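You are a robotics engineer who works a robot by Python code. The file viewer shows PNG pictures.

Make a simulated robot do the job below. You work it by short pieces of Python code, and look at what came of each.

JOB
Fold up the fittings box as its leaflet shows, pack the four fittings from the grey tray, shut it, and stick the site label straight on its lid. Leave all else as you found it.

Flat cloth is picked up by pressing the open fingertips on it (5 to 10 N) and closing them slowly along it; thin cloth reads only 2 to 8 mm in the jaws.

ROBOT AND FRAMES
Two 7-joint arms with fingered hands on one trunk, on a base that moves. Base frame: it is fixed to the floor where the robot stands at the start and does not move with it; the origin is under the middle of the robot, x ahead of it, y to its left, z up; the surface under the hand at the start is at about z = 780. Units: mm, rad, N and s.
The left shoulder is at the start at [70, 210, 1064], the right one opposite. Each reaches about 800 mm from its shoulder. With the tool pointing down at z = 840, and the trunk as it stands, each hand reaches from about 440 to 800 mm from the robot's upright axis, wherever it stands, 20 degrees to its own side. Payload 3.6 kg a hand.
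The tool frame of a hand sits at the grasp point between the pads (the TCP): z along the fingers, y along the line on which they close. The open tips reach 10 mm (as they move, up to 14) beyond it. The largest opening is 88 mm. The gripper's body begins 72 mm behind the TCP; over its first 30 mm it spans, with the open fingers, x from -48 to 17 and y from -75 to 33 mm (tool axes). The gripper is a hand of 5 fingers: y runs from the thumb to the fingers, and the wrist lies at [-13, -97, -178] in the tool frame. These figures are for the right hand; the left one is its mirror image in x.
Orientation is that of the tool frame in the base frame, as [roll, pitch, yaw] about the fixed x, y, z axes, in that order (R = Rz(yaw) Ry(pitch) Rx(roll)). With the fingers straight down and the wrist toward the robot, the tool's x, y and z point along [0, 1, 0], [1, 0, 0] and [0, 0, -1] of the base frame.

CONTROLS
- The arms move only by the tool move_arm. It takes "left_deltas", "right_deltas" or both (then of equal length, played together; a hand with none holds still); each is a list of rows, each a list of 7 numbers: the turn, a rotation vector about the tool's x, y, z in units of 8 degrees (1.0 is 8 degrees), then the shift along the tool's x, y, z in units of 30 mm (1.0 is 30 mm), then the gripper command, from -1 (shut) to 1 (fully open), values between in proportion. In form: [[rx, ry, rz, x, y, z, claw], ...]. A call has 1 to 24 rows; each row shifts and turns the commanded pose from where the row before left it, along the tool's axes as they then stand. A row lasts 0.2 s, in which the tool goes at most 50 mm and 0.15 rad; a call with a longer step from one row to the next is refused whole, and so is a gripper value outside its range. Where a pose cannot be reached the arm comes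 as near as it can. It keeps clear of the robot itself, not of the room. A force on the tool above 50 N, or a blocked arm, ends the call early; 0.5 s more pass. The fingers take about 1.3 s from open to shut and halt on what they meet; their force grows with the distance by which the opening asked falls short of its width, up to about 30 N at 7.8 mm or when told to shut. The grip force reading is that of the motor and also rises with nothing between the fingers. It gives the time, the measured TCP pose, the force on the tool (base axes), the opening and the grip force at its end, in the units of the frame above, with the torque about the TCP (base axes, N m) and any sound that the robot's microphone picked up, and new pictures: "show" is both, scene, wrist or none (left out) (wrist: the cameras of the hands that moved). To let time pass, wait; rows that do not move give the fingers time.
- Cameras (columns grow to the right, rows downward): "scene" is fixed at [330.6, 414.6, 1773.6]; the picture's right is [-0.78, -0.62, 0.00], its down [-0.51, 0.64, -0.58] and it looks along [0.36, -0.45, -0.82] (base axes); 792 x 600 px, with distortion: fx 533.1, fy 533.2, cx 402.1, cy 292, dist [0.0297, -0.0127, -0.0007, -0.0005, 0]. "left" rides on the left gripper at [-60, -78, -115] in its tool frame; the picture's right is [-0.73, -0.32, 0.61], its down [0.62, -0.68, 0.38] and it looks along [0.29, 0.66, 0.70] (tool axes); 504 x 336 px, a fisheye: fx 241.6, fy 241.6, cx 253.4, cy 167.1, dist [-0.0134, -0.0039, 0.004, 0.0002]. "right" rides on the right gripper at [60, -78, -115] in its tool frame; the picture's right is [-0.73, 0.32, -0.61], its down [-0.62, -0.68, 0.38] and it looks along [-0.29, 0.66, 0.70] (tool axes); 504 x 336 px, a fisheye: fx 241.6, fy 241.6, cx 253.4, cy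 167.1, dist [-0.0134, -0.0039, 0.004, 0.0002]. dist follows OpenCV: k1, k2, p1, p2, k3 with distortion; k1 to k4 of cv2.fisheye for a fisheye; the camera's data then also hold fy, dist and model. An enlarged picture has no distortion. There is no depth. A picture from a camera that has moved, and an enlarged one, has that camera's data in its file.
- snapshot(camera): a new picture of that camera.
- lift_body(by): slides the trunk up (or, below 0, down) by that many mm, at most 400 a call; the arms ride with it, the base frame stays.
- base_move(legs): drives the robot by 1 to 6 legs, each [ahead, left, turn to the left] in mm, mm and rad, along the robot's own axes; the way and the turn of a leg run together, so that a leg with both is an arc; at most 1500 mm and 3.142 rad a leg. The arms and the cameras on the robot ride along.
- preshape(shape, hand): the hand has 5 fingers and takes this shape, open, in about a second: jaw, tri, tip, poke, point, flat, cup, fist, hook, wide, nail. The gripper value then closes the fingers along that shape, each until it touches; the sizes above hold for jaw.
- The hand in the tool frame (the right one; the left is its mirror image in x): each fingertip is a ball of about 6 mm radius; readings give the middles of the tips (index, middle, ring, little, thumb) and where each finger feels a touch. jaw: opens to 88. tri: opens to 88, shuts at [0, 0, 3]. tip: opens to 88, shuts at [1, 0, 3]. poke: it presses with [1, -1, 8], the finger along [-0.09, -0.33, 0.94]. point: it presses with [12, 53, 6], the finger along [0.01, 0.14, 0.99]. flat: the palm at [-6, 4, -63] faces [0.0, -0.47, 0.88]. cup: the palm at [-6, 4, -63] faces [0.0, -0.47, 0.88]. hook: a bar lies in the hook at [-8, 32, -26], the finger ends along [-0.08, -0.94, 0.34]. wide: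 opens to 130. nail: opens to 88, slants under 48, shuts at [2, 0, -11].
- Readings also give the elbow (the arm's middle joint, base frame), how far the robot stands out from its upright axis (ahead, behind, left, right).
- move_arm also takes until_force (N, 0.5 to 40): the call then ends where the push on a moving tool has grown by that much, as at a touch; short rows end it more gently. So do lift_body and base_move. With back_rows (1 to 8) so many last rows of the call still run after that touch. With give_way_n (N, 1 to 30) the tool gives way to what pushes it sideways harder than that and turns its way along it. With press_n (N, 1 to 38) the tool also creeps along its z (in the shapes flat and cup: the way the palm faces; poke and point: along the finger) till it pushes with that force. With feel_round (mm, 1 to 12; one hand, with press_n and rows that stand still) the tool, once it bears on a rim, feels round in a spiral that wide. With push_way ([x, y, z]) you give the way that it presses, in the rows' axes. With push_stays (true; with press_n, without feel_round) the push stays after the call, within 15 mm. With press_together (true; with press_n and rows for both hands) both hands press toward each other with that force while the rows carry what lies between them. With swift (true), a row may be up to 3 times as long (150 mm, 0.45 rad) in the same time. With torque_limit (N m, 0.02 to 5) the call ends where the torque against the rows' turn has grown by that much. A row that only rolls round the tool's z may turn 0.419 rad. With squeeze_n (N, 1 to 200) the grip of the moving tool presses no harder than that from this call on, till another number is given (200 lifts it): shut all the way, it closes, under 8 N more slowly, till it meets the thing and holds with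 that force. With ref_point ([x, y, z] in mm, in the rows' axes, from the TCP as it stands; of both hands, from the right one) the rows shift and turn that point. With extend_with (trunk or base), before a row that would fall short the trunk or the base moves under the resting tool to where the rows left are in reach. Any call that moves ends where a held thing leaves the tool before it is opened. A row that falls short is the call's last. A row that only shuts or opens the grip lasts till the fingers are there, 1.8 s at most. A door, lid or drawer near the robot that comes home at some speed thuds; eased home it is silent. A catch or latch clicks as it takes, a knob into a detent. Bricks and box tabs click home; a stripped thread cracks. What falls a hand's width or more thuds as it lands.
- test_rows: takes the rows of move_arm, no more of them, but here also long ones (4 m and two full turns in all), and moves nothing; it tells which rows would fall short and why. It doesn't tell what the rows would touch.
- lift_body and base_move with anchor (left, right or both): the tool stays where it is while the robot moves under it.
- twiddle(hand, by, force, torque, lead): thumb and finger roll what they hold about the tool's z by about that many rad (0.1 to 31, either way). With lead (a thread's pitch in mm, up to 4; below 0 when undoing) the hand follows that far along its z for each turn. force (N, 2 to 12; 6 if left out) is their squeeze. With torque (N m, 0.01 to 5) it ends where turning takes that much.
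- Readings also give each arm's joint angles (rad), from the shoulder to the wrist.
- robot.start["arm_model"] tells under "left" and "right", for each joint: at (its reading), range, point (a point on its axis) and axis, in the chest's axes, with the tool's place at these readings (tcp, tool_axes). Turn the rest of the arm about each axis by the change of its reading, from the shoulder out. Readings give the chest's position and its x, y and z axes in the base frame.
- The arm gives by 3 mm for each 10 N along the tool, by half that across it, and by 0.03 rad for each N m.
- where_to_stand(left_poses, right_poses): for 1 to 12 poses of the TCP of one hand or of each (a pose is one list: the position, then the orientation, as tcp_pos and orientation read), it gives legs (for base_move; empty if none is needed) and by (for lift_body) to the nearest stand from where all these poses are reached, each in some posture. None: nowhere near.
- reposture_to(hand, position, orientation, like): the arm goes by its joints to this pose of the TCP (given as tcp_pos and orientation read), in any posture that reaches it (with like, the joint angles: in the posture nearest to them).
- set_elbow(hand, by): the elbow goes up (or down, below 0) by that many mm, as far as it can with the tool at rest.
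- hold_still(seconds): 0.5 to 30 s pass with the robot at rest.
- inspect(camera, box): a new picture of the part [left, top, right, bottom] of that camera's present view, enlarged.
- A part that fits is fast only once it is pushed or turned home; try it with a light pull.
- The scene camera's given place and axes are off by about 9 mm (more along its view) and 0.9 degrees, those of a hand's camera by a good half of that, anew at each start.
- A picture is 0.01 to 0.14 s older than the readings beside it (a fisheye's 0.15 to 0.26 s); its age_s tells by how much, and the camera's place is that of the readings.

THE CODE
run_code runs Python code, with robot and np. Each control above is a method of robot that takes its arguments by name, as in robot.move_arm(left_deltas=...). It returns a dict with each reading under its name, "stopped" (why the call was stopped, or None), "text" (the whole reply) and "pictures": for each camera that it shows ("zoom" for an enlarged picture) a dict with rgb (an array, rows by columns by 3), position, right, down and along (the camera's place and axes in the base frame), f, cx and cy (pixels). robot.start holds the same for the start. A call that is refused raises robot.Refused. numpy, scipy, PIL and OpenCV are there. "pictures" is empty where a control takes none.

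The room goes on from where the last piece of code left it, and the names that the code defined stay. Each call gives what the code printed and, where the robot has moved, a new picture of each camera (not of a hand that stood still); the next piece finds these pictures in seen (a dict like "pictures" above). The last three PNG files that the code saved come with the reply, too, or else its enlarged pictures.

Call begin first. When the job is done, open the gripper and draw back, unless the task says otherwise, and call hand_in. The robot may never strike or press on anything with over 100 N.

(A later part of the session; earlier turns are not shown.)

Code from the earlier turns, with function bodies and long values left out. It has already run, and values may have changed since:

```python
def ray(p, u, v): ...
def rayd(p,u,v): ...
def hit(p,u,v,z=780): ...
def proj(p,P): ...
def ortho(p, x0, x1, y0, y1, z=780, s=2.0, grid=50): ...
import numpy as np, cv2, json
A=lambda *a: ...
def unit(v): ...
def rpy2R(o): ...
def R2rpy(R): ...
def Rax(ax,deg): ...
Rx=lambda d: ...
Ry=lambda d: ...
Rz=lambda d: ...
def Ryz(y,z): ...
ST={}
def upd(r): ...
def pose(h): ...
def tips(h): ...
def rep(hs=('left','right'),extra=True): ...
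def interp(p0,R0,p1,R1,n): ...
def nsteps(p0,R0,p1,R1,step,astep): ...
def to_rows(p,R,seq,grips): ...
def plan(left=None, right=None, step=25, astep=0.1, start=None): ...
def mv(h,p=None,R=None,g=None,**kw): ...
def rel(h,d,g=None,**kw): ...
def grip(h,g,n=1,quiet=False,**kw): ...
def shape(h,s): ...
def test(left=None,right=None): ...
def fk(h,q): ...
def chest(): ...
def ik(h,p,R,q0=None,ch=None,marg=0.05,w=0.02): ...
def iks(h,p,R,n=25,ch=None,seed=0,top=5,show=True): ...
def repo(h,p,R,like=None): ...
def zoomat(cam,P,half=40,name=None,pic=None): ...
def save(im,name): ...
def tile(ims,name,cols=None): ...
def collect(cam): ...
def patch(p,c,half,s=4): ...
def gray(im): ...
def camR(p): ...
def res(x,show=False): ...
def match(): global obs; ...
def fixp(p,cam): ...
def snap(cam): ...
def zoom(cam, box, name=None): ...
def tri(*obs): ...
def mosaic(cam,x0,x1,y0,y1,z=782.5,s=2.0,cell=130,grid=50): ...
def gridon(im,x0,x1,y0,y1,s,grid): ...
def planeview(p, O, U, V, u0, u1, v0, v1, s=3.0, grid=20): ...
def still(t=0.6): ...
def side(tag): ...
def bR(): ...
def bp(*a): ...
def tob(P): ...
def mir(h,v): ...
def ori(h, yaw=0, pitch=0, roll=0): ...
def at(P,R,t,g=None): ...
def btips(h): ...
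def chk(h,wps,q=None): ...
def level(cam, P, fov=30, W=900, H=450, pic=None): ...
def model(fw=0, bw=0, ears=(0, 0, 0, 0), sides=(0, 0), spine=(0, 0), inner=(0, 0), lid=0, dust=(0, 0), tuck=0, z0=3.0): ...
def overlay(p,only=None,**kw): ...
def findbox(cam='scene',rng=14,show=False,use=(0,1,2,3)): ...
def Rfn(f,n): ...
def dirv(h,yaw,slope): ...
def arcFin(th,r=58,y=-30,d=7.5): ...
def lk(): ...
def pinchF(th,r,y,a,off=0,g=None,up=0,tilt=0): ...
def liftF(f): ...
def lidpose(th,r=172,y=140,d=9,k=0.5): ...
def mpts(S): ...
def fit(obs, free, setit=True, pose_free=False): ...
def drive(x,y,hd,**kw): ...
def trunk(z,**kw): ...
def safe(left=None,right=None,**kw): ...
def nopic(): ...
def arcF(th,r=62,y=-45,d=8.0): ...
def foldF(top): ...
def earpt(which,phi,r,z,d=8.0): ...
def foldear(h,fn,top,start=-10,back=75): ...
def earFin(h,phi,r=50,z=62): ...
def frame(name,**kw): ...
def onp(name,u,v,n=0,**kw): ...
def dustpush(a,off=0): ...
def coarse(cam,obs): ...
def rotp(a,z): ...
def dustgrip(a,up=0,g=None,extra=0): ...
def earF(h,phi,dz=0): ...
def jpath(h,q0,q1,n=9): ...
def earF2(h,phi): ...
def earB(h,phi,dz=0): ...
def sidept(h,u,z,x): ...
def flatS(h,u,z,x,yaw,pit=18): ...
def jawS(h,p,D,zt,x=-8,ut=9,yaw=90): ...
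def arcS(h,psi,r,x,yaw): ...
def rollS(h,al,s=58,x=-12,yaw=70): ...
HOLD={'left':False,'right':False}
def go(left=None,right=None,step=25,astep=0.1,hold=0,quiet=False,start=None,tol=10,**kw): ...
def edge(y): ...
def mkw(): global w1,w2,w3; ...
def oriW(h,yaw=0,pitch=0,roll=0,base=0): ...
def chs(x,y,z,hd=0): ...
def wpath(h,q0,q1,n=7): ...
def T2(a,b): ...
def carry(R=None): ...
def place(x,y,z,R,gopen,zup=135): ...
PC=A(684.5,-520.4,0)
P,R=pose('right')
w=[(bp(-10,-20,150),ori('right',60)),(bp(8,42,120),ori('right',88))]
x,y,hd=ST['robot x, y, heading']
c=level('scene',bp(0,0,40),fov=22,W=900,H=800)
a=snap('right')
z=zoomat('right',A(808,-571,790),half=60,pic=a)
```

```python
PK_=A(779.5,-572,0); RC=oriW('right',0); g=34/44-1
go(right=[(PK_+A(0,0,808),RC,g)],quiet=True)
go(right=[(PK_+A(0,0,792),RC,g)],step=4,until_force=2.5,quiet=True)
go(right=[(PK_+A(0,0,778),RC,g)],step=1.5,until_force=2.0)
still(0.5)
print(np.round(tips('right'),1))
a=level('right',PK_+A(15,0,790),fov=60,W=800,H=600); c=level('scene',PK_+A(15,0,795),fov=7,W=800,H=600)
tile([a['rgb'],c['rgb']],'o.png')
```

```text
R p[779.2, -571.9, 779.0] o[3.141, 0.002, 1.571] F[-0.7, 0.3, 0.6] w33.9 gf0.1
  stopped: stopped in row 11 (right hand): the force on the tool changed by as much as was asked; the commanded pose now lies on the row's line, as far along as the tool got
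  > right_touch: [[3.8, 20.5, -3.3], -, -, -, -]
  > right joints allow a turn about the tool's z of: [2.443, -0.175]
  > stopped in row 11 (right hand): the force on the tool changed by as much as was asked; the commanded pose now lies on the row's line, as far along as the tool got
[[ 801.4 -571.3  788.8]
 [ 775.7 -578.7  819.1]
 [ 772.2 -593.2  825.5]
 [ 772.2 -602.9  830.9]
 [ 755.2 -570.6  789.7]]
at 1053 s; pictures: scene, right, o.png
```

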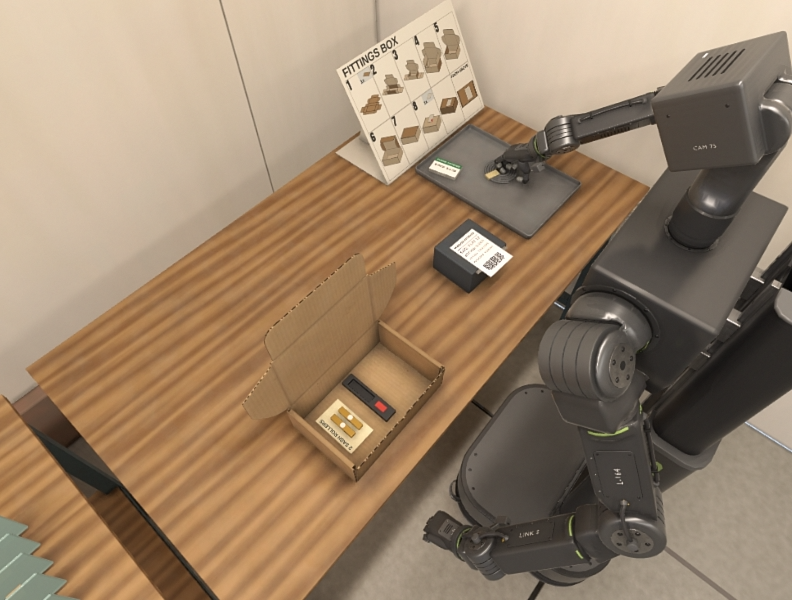

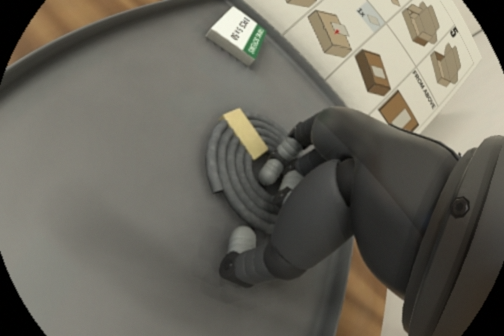

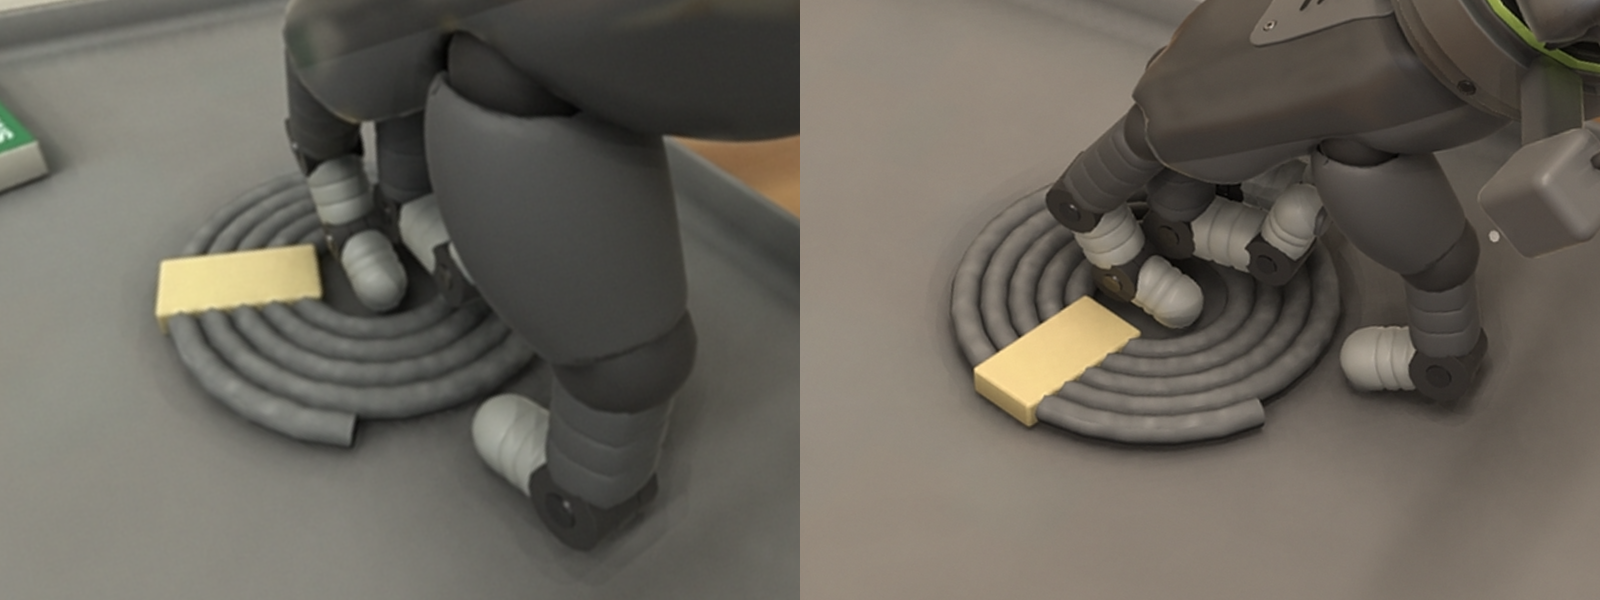

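```python
grip('right',g,n=3,press_n=3,quiet=True)
grip('right',-1,n=6,squeeze_n=7,press_n=3)
print(np.round(tips('right'),1))
HOLD['right']=True
P,R=pose('right')
go(right=[(P+A(0,0,20),R,-1)],step=4)
still(1.5); print(np.round(tips('right'),1)); rep(('right',))
a=level('right',PK_+A(15,0,810),fov=60,W=800,H=600); c=level('scene',PK_+A(15,0,810),fov=7,W=800,H=600)
tile([a['rgb'],c['rgb']],'o.png')
```

```text
R p[779.6, -571.5, 779.1] o[-3.138, -0.006, 1.572] F[0.0, 0.3, 3.6] w19.9 gf7.3
  > left_mean force: [-0.09, -0.2, 0.16]
  > right_mean force: [0.02, 0.0, 2.07]
  > right_touch: [[3.3, 12.0, -9.4], -, -, -, [2.1, -12.5, -9.3]]
  > right joints allow a turn about the tool's z of: [2.443, -0.175]
[[ 794.7 -569.3  789.2]
 [ 777.1 -578.9  826.2]
 [ 773.4 -592.9  830.9]
 [ 773.5 -602.4  835.8]
 [ 763.1 -569.5  791.9]]
R p[779.7, -570.7, 796.7] o[-3.138, -0.007, 1.573] F[0.2, -0.7, 1.2] w19.6 gf6.8
  > right_touch: [[3.5, 11.6, -9.4], -, -, -, [2.3, -12.7, -8.9]]
  > right joints allow a turn about the tool's z of: [2.269, -0.175]
[[ 794.8 -568.5  806.9]
 [ 777.5 -578.8  845.9]
 [ 776.  -591.7  852.1]
 [ 774.8 -601.6  855.4]
 [ 762.6 -568.6  807.5]]
R p[779.7, -570.7, 796.8] o[-3.138, -0.007, 1.573] F[-0.1, -0.2, 1.0] w19.6 gf7.2
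  > left_mean force: [0.19, -0.01, -0.09]
  > right_mean force: [-0.01, -0.19, -0.31]
  > right_touch: [[3.2, 12.6, -9.0], -, -, -, [2.0, -13.4, -9.4]]
at 1059 s; pictures: scene, right, o.png
```

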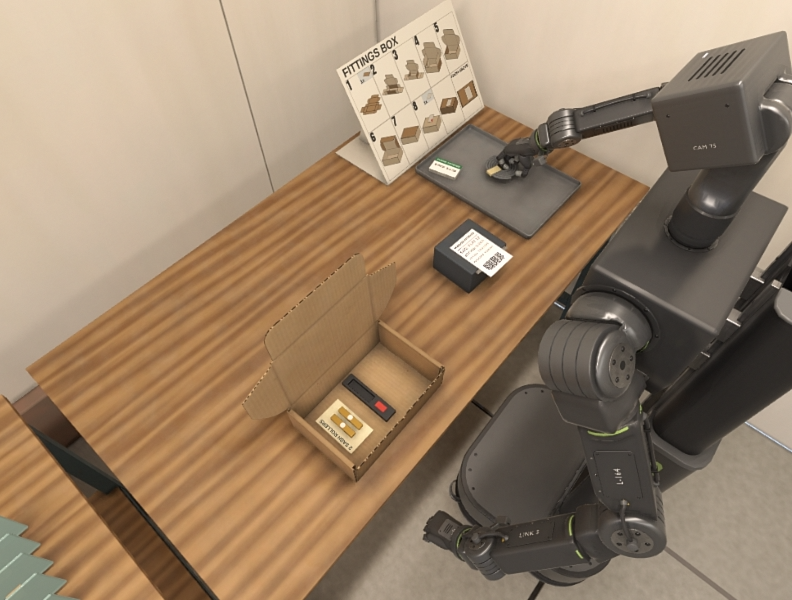

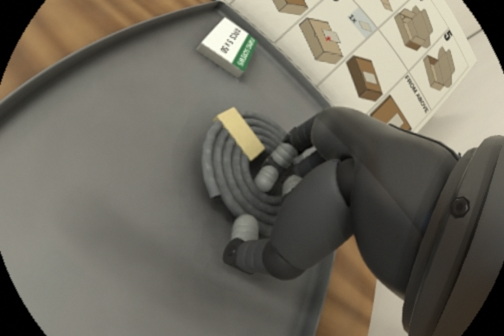

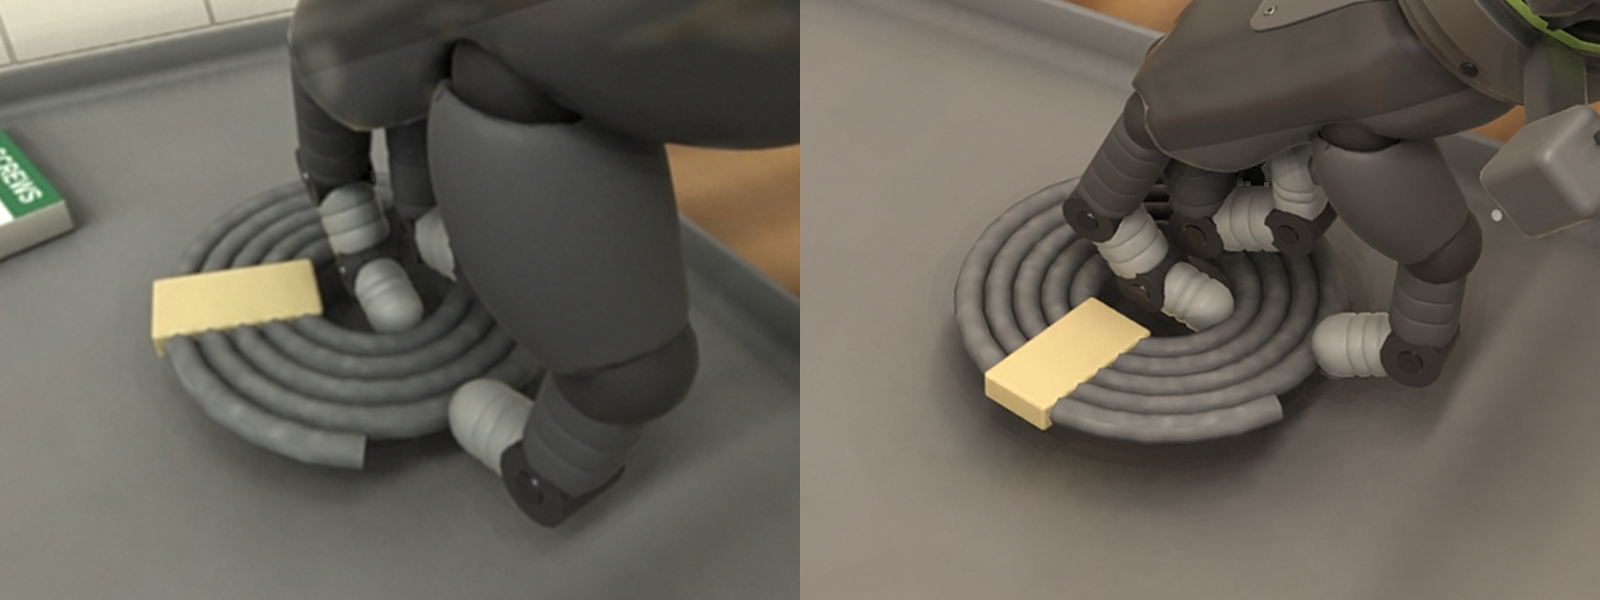

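```python
a0=level('right',pose('right')[0]+A(15,0,13),fov=60,W=800,H=600)
still(4)
a1=level('right',pose('right')[0]+A(15,0,13),fov=60,W=800,H=600)
d=np.abs(a0['rgb'].astype(int)-a1['rgb']).mean(); print('diff',d, ST['right_touch'])
tile([a0['rgb'],a1['rgb']],'o.png')
```

```text
diff 9.205234027777777 [[3.4, 11.5, -9.3], None, None, None, [2.9, -13.2, -9.0]]
at 1063 s; pictures: scene, o.png
```

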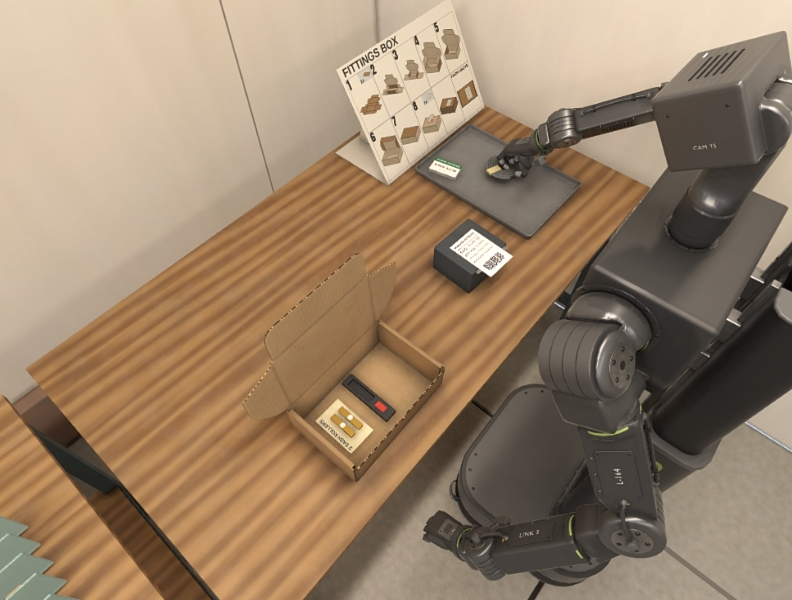

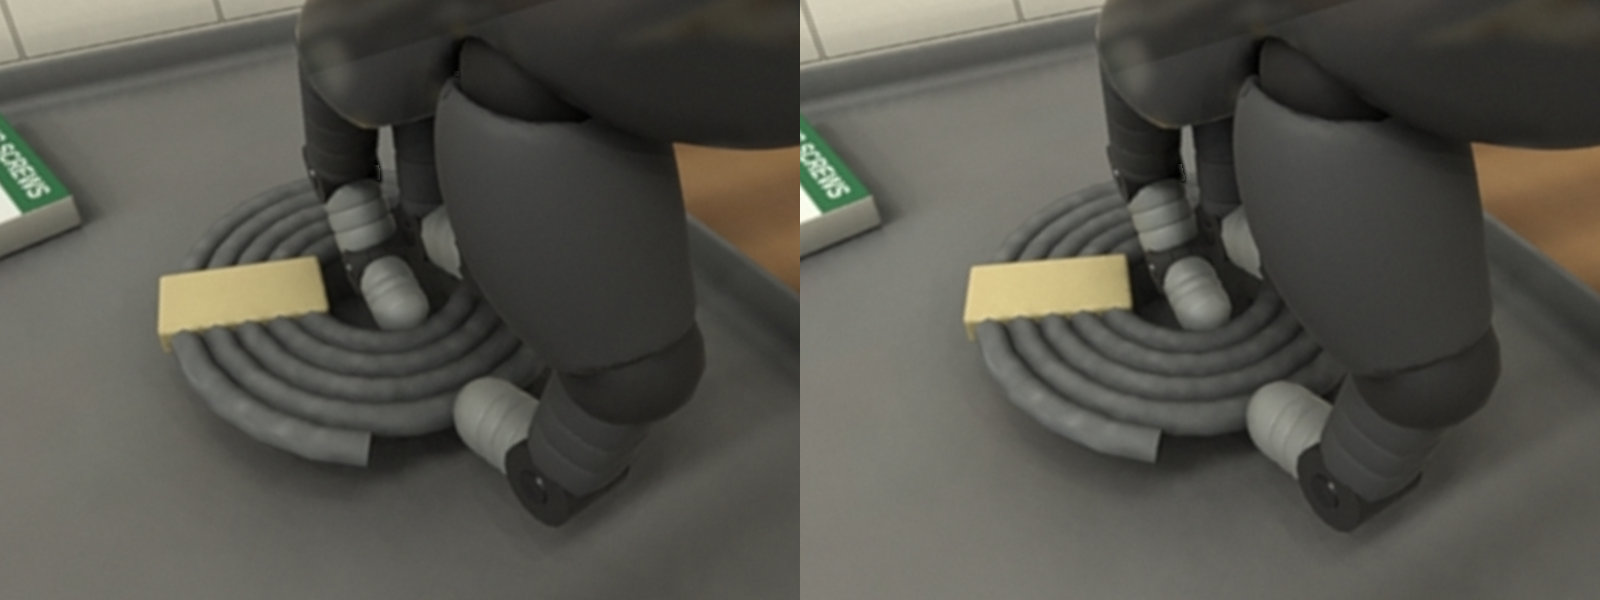

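```python
P,R=pose('right')
safe(right=[(A(775,-550,880),R),(A(765,-425,935),oriW('right',25))],step=14,quiet=True)
print(ST['stopped'],ST['right_touch'])
drive(150,200,0)
print(ST['right_touch'])
w=[(bp(-20,-50,140),ori('right',65)),(bp(10,-6,110),ori('right',88)),(bp(10,-6,45),ori('right',88))]
safe(right=w,step=12)
still(0.5)
c=level('scene',bp(0,0,40),fov=22,W=900,H=800); a=level('right',pose('right')[0]+A(0,20,0),fov=70,W=900,H=800); tile([c['rgb'],a['rgb']],'o.png')
```

```text
None [[3.2, 11.5, -7.9], None, None, None, [3.1, -13.1, -9.1]]
base [147.1, 208.5, 0.003] None
[[1.8, 11.2, -7.0], None, None, None, [3.0, -12.1, -9.3]]
R p[655.5, 128.7, 824.9] o[-3.14, 0.0, 3.098] F[1.0, -0.4, -0.1] w18.4 gf6.6
  > right_touch: [[2.2, 10.5, -7.1], -, -, -, [2.5, -13.0, -8.6]]
  > right joints allow a turn about the tool's z of: [3.316, -1.222]
at 1075 s; pictures: scene, right, left, o.png
```

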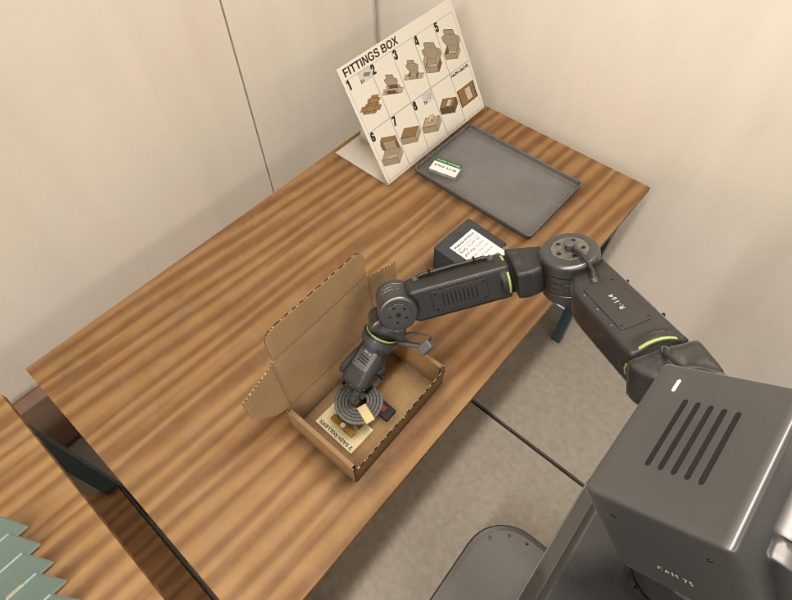

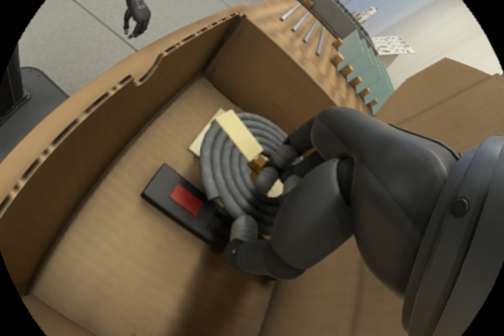

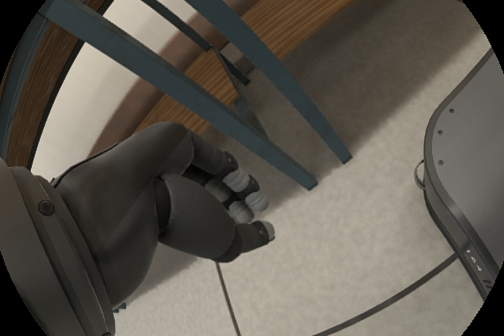

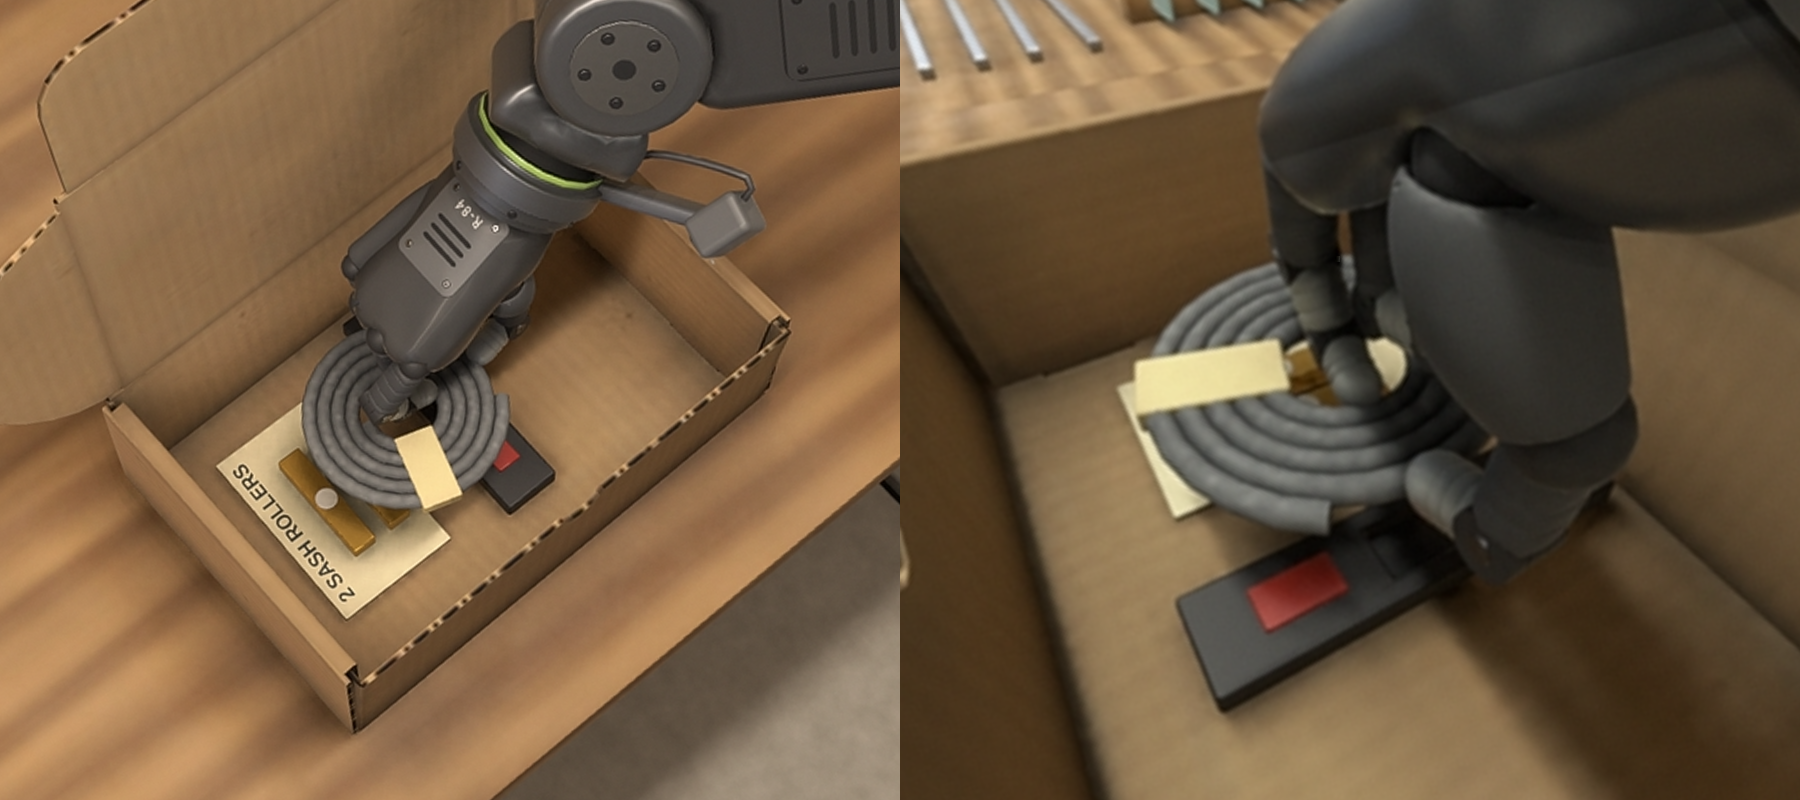

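```python
R=ori('right',88)
go(right=[(bp(11,-5,24),R)],step=5,until_force=2,quiet=True)
go(right=[(bp(11,-5,12),R)],step=1.5,until_force=1.5)
print(tob(pose('right')[0]))
HOLD['right']=False
grip('right',29/44-1,n=2)
P,R=pose('right')
go(right=[(P+A(0,-2,10),R),(P+A(0,-2,30),R)],step=4,quiet=True)
go(right=[(bp(0,-10,130),R)],step=15,quiet=True)
x,y,hd=ST['robot x, y, heading']
safe(right=[(A(x+480,y-225,950),oriW('right',20))],quiet=True)
still(0.6)
c=level('scene',bp(0,0,40),fov=22,W=900,H=800); save(overlay(c),'o.png')
drive(290,-200,0)
shape('right','tri')
PS=A(923.9,-485.6,0); RS=oriW('right',11.3)
safe(right=[(PS+A(-40,0,900),RS,1),(PS+A(-3,0,830),RS,1)],quiet=True)
still(0.6)
print(np.round(tips('right'),1))
a=snap('right'); z=zoomat('right',PS+A(0,0,796),half=80,pic=a)
save(ortho(z,860,1010,-540,-410,796,6,10),'m.png')
```

```text
R p[658.2, 128.6, 793.4] o[-3.14, -0.001, 3.093] F[0.3, 0.2, -0.1] w18.4 gf6.8
  > right_touch: [[1.7, 10.4, -7.0], -, -, -, [2.7, -13.1, -8.0]]
  > right joints allow a turn about the tool's z of: [3.316, -1.047]
[11.54 -4.81 13.4 ]
R p[658.2, 128.5, 793.2] o[-3.14, 0.001, 3.091] F[0.0, 0.1, -0.2] w28.8 gf0.0
  > left_mean force: [-0.06, -0.17, 0.1]
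  > right_mean force: [-0.05, 0.13, 0.08]
  > right joints allow a turn about the tool's z of: [3.316, -1.047]
base [294.5, -188.8, -0.001] None
[[ 966.8 -471.1  827.9]
 [ 970.8 -485.3  826.6]
 [ 918.5 -508.6  877.2]
 [ 919.4 -517.4  881.2]
 [ 871.2 -496.7  828.5]]
at 1095 s; pictures: scene, right, left, o.png, m.png
```

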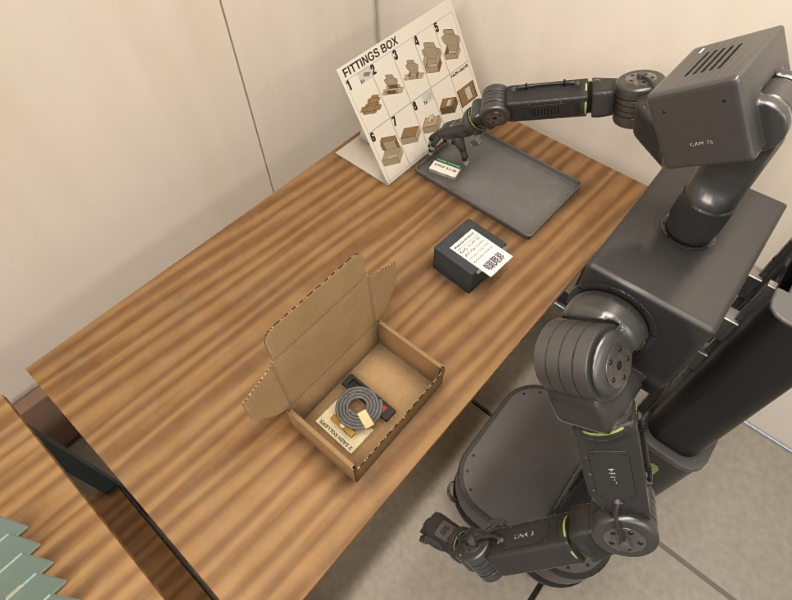

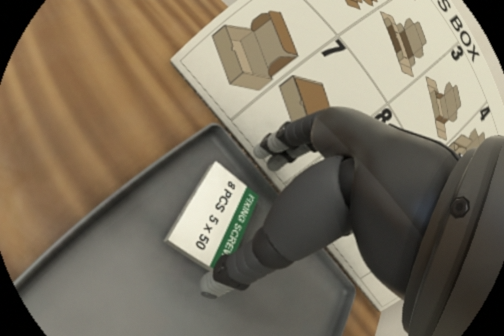

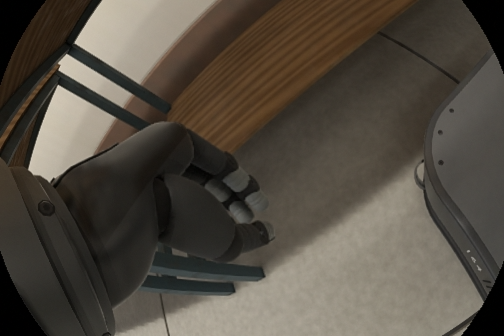

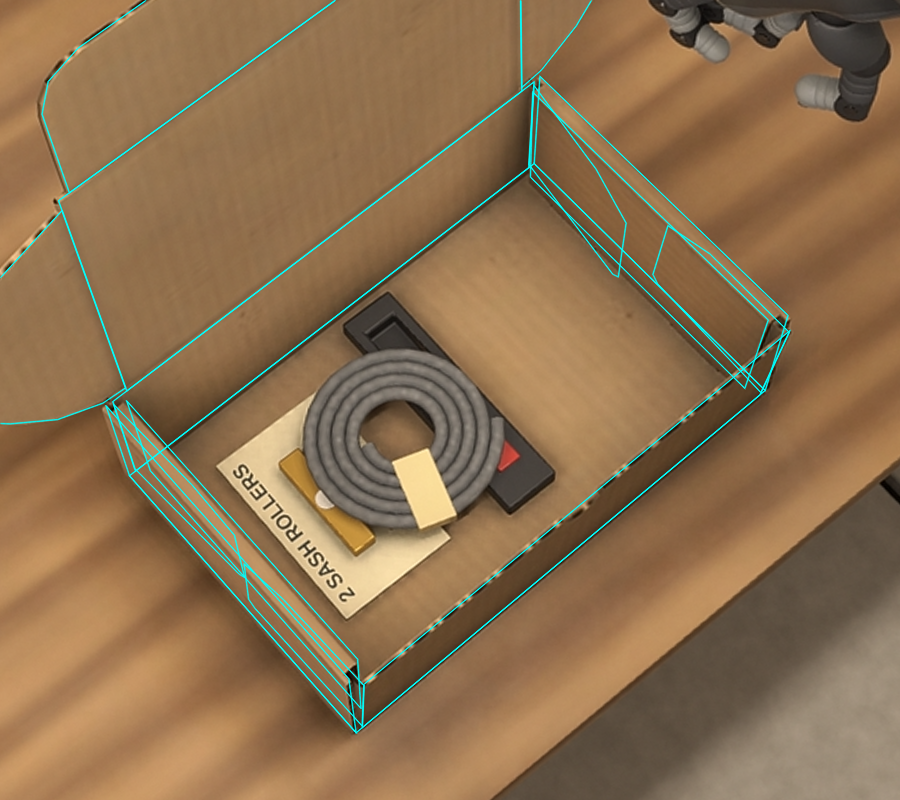

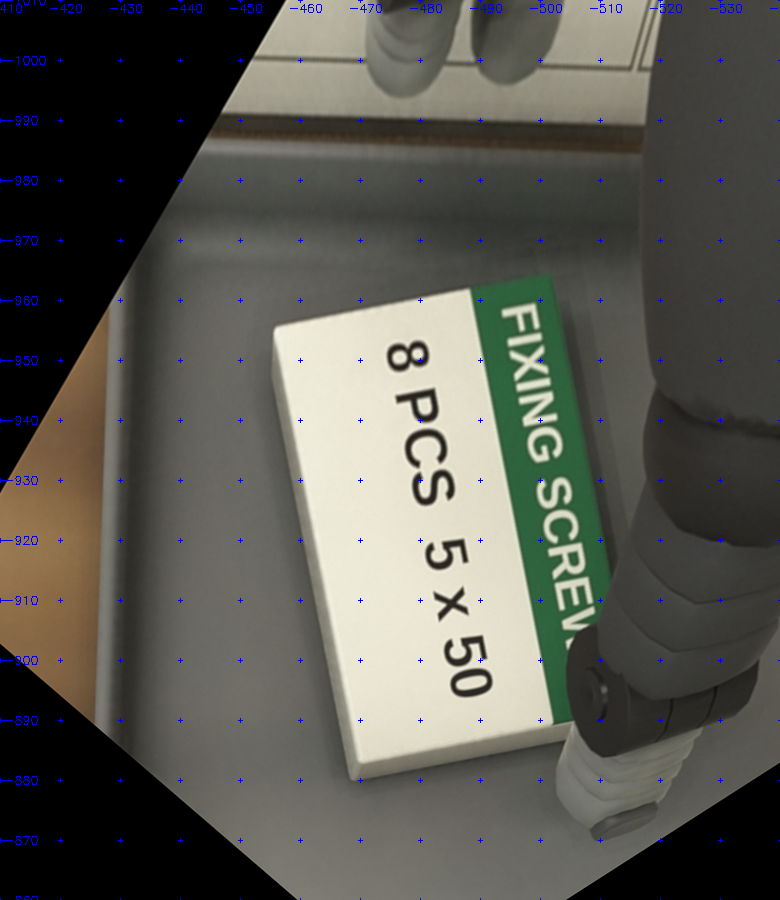

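```python
g=84/44-1; Q=PS+A(-1.5,0,0)
go(right=[(Q+A(0,0,812),RS,g)],step=5,until_force=2,quiet=True)
print(np.round(tips('right'),1))
go(right=[(Q+A(0,0,792),RS,g)],step=1.5,until_force=1.5)
still(0.5)
print(np.round(tips('right'),1))
a=level('right',PS+A(10,0,795),fov=65,W=800,H=600); c=level('scene',PS+A(15,0,800),fov=8,W=800,H=600)
tile([a['rgb'],c['rgb']],'o.png')
```

```text
[[ 969.1 -468.   809.3]
 [ 972.7 -482.8  809.5]
 [ 921.4 -506.4  859.9]
 [ 922.3 -515.2  863.8]
 [ 874.8 -494.7  811.1]]
R p[923.3, -483.7, 793.5] o[3.141, 0.0, 1.766] F[-0.4, -0.7, -0.1] w79.0 gf0.0
  > right joints allow a turn about the tool's z of: [1.92, -1.047]
[[ 969.1 -466.6  790.4]
 [ 972.7 -481.4  790.6]
 [ 921.4 -504.9  841. ]
 [ 922.3 -513.7  845. ]
 [ 874.8 -493.3  792.2]]
at 1100 s; pictures: scene, right, o.png
```

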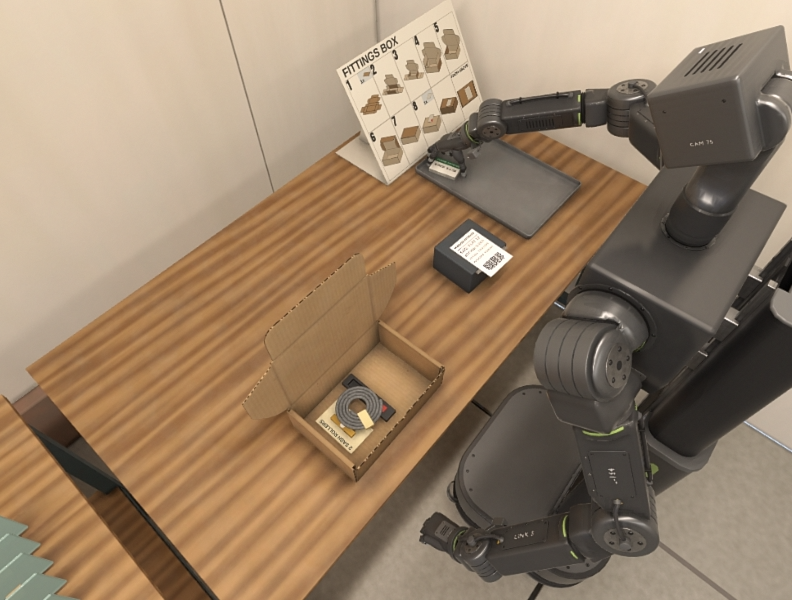

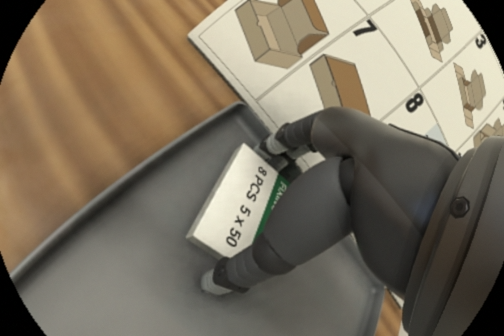

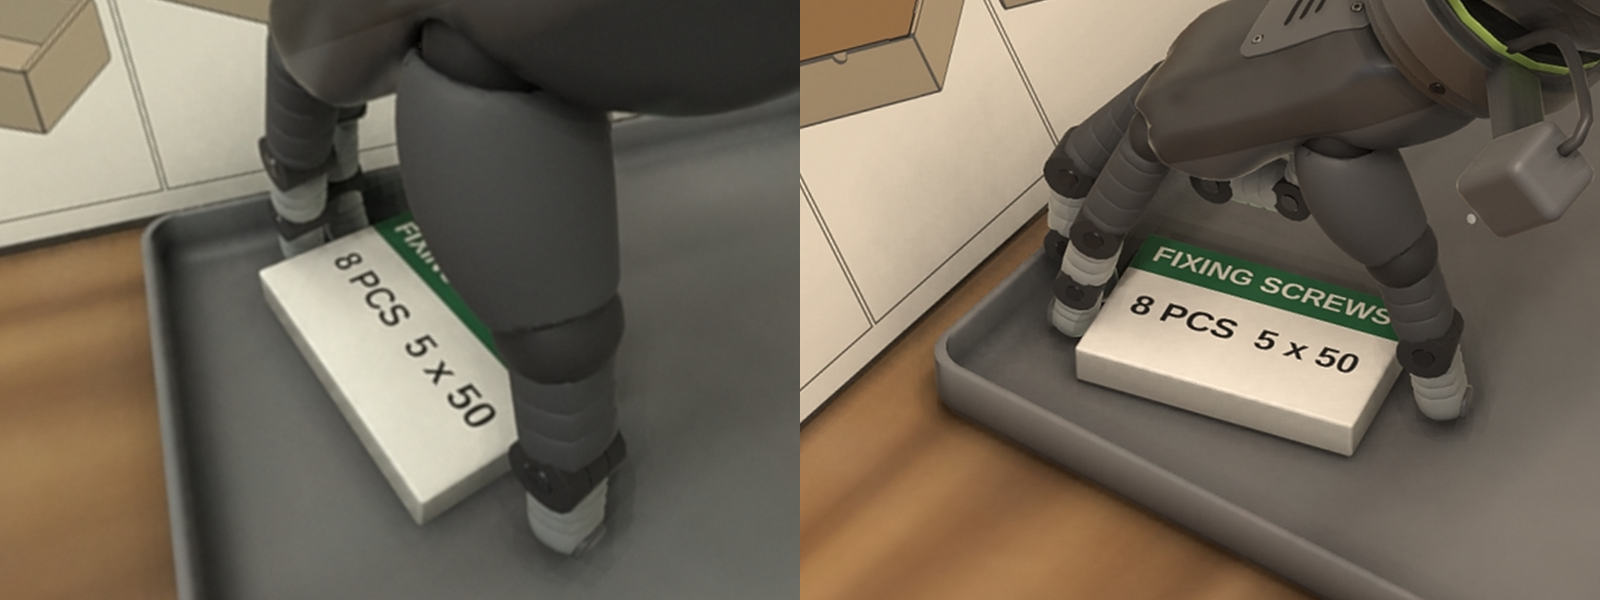

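```python
grip('right',-1,n=3,squeeze_n=10)
HOLD['right']=True
P,R=pose('right')
go(right=[(P+A(-3,0,22),R,-1)],step=4)
still(2.0); print(np.round(tips('right'),1)); rep(('right',))
a=level('right',PS+A(10,0,815),fov=65,W=800,H=600); c=level('scene',PS+A(15,0,810),fov=8,W=800,H=600)
tile([a['rgb'],c['rgb']],'o.png')
```

```text
R p[923.3, -483.7, 793.5] o[3.141, 0.0, 1.766] F[0.1, -0.3, 0.8] w70.7 gf10.0
  > left_mean force: [0.17, -0.07, -0.1]
  > right_mean force: [0.21, 0.01, 0.06]
  > right_touch: [[7.0, 37.8, 1.5], [-8.3, 39.1, 3.3], -, -, [0.1, -37.2, 0.6]]
  > right joints allow a turn about the tool's z of: [1.92, -1.047]
R p[919.0, -485.4, 814.7] o[3.141, 0.0, 1.766] F[0.2, 0.5, -0.2] w70.8 gf10.4
  > right_touch: [[8.1, 37.9, 1.7], [-8.0, 38.1, 3.4], -, -, [-1.1, -35.9, 1.3]]
  > right joints allow a turn about the tool's z of: [1.92, -1.222]
[[ 958.8 -469.7  812.3]
 [ 961.2 -483.8  812.3]
 [ 920.2 -506.2  869.3]
 [ 921.  -516.2  874.4]
 [ 878.9 -493.5  812. ]]
R p[919.1, -485.1, 814.7] o[3.141, 0.0, 1.766] F[-0.4, -0.2, 0.1] w68.2 gf10.3
  > left_mean force: [0.15, -0.04, 0.15]
  > right_mean force: [0.15, 0.09, -0.88]
  > right_touch: [[7.5, 38.1, 1.9], [-8.2, 37.9, 3.0], -, -, [-0.3, -37.0, 1.1]]
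at 1105 s; pictures: scene, right, o.png
```

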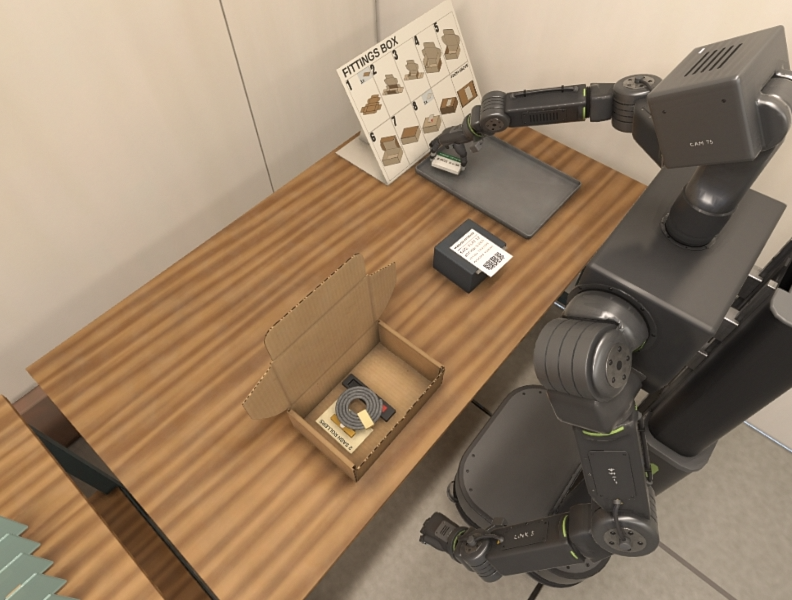

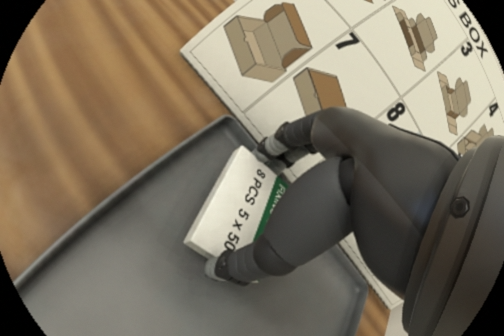

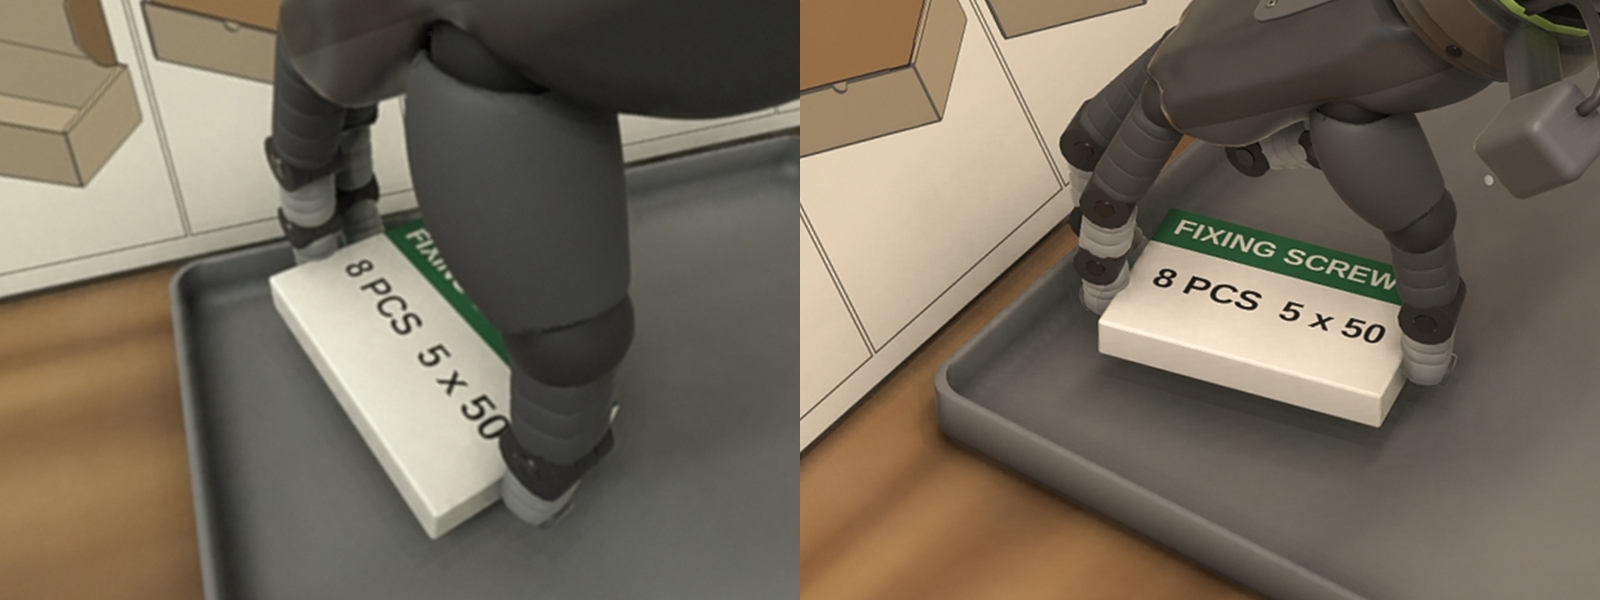

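```python
still(2.5); t=A([x for x in ST['right_touch'] if x is not None]); print(t, ST.get('right_gripper_width'))
assert len(t)==3 and t[:,2].max()<5
P,R=pose('right')
safe(right=[(A(880,-480,870),R),(A(768,-415,935),oriW('right',12))],step=14,quiet=True)
print(ST['stopped'],ST['right_touch'])
drive(150,200,0)
print(ST['right_touch'])
w=[(bp(-10,-75,130),ori('right',8)),(bp(3,-56,105),ori('right',4)),(bp(3,-56,60),ori('right',4))]
chk('right',w)
safe(right=w,step=12,until_force=3)
still(0.5)
c=level('scene',bp(0,0,40),fov=22,W=900,H=800); a=level('right',pose('right')[0]+A(0,0,0),fov=80,W=900,H=800); tile([overlay(c),a['rgb']],'o.png')
```

```text
[[  7.2  37.8   1.6]
 [ -8.1  38.2   3.7]
 [  0.9 -37.3   0.8]] None
None [[7.6, 37.4, 2.1], [-8.7, 38.1, 2.7], None, None, [0.1, -36.8, 0.8]]
base [152.2, 195.5, -0.003] None
[[6.7, 37.3, 2.3], [-8.2, 37.8, 3.9], None, None, [-0.3, -36.5, 0.8]]
[1.29, 0.89, -1.46, 2.17, 0.77, -1.33, 1.21] err 0.0 0.0 marg 0.08 elb [ 428. -236. 1089.] wr [ 541.   34. 1088.]
[1.25, 0.79, -1.48, 2.09, 0.69, -1.36, 1.3] err 0.0 0.0 marg 0.05 elb [ 445. -213. 1073.] wr [ 553.   59. 1063.]
[1.17, 0.78, -1.53, 2.03, 0.58, -1.29, 1.33] err 0.0 0.0 marg 0.13 elb [ 441. -209. 1053.] wr [ 553.   59. 1018.]
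R p[648.3, 79.1, 838.7] o[-3.14, -0.001, 1.63] F[0.3, 0.2, -0.6] w69.5 gf9.7
  > right_touch: [[6.7, 38.1, 1.8], [-7.8, 38.6, 3.3], -, -, [-0.2, -36.6, 1.5]]
  > right joints allow a turn about the tool's z of: [1.92, -0.873]
at 1122 s; pictures: scene, right, left, o.png
```

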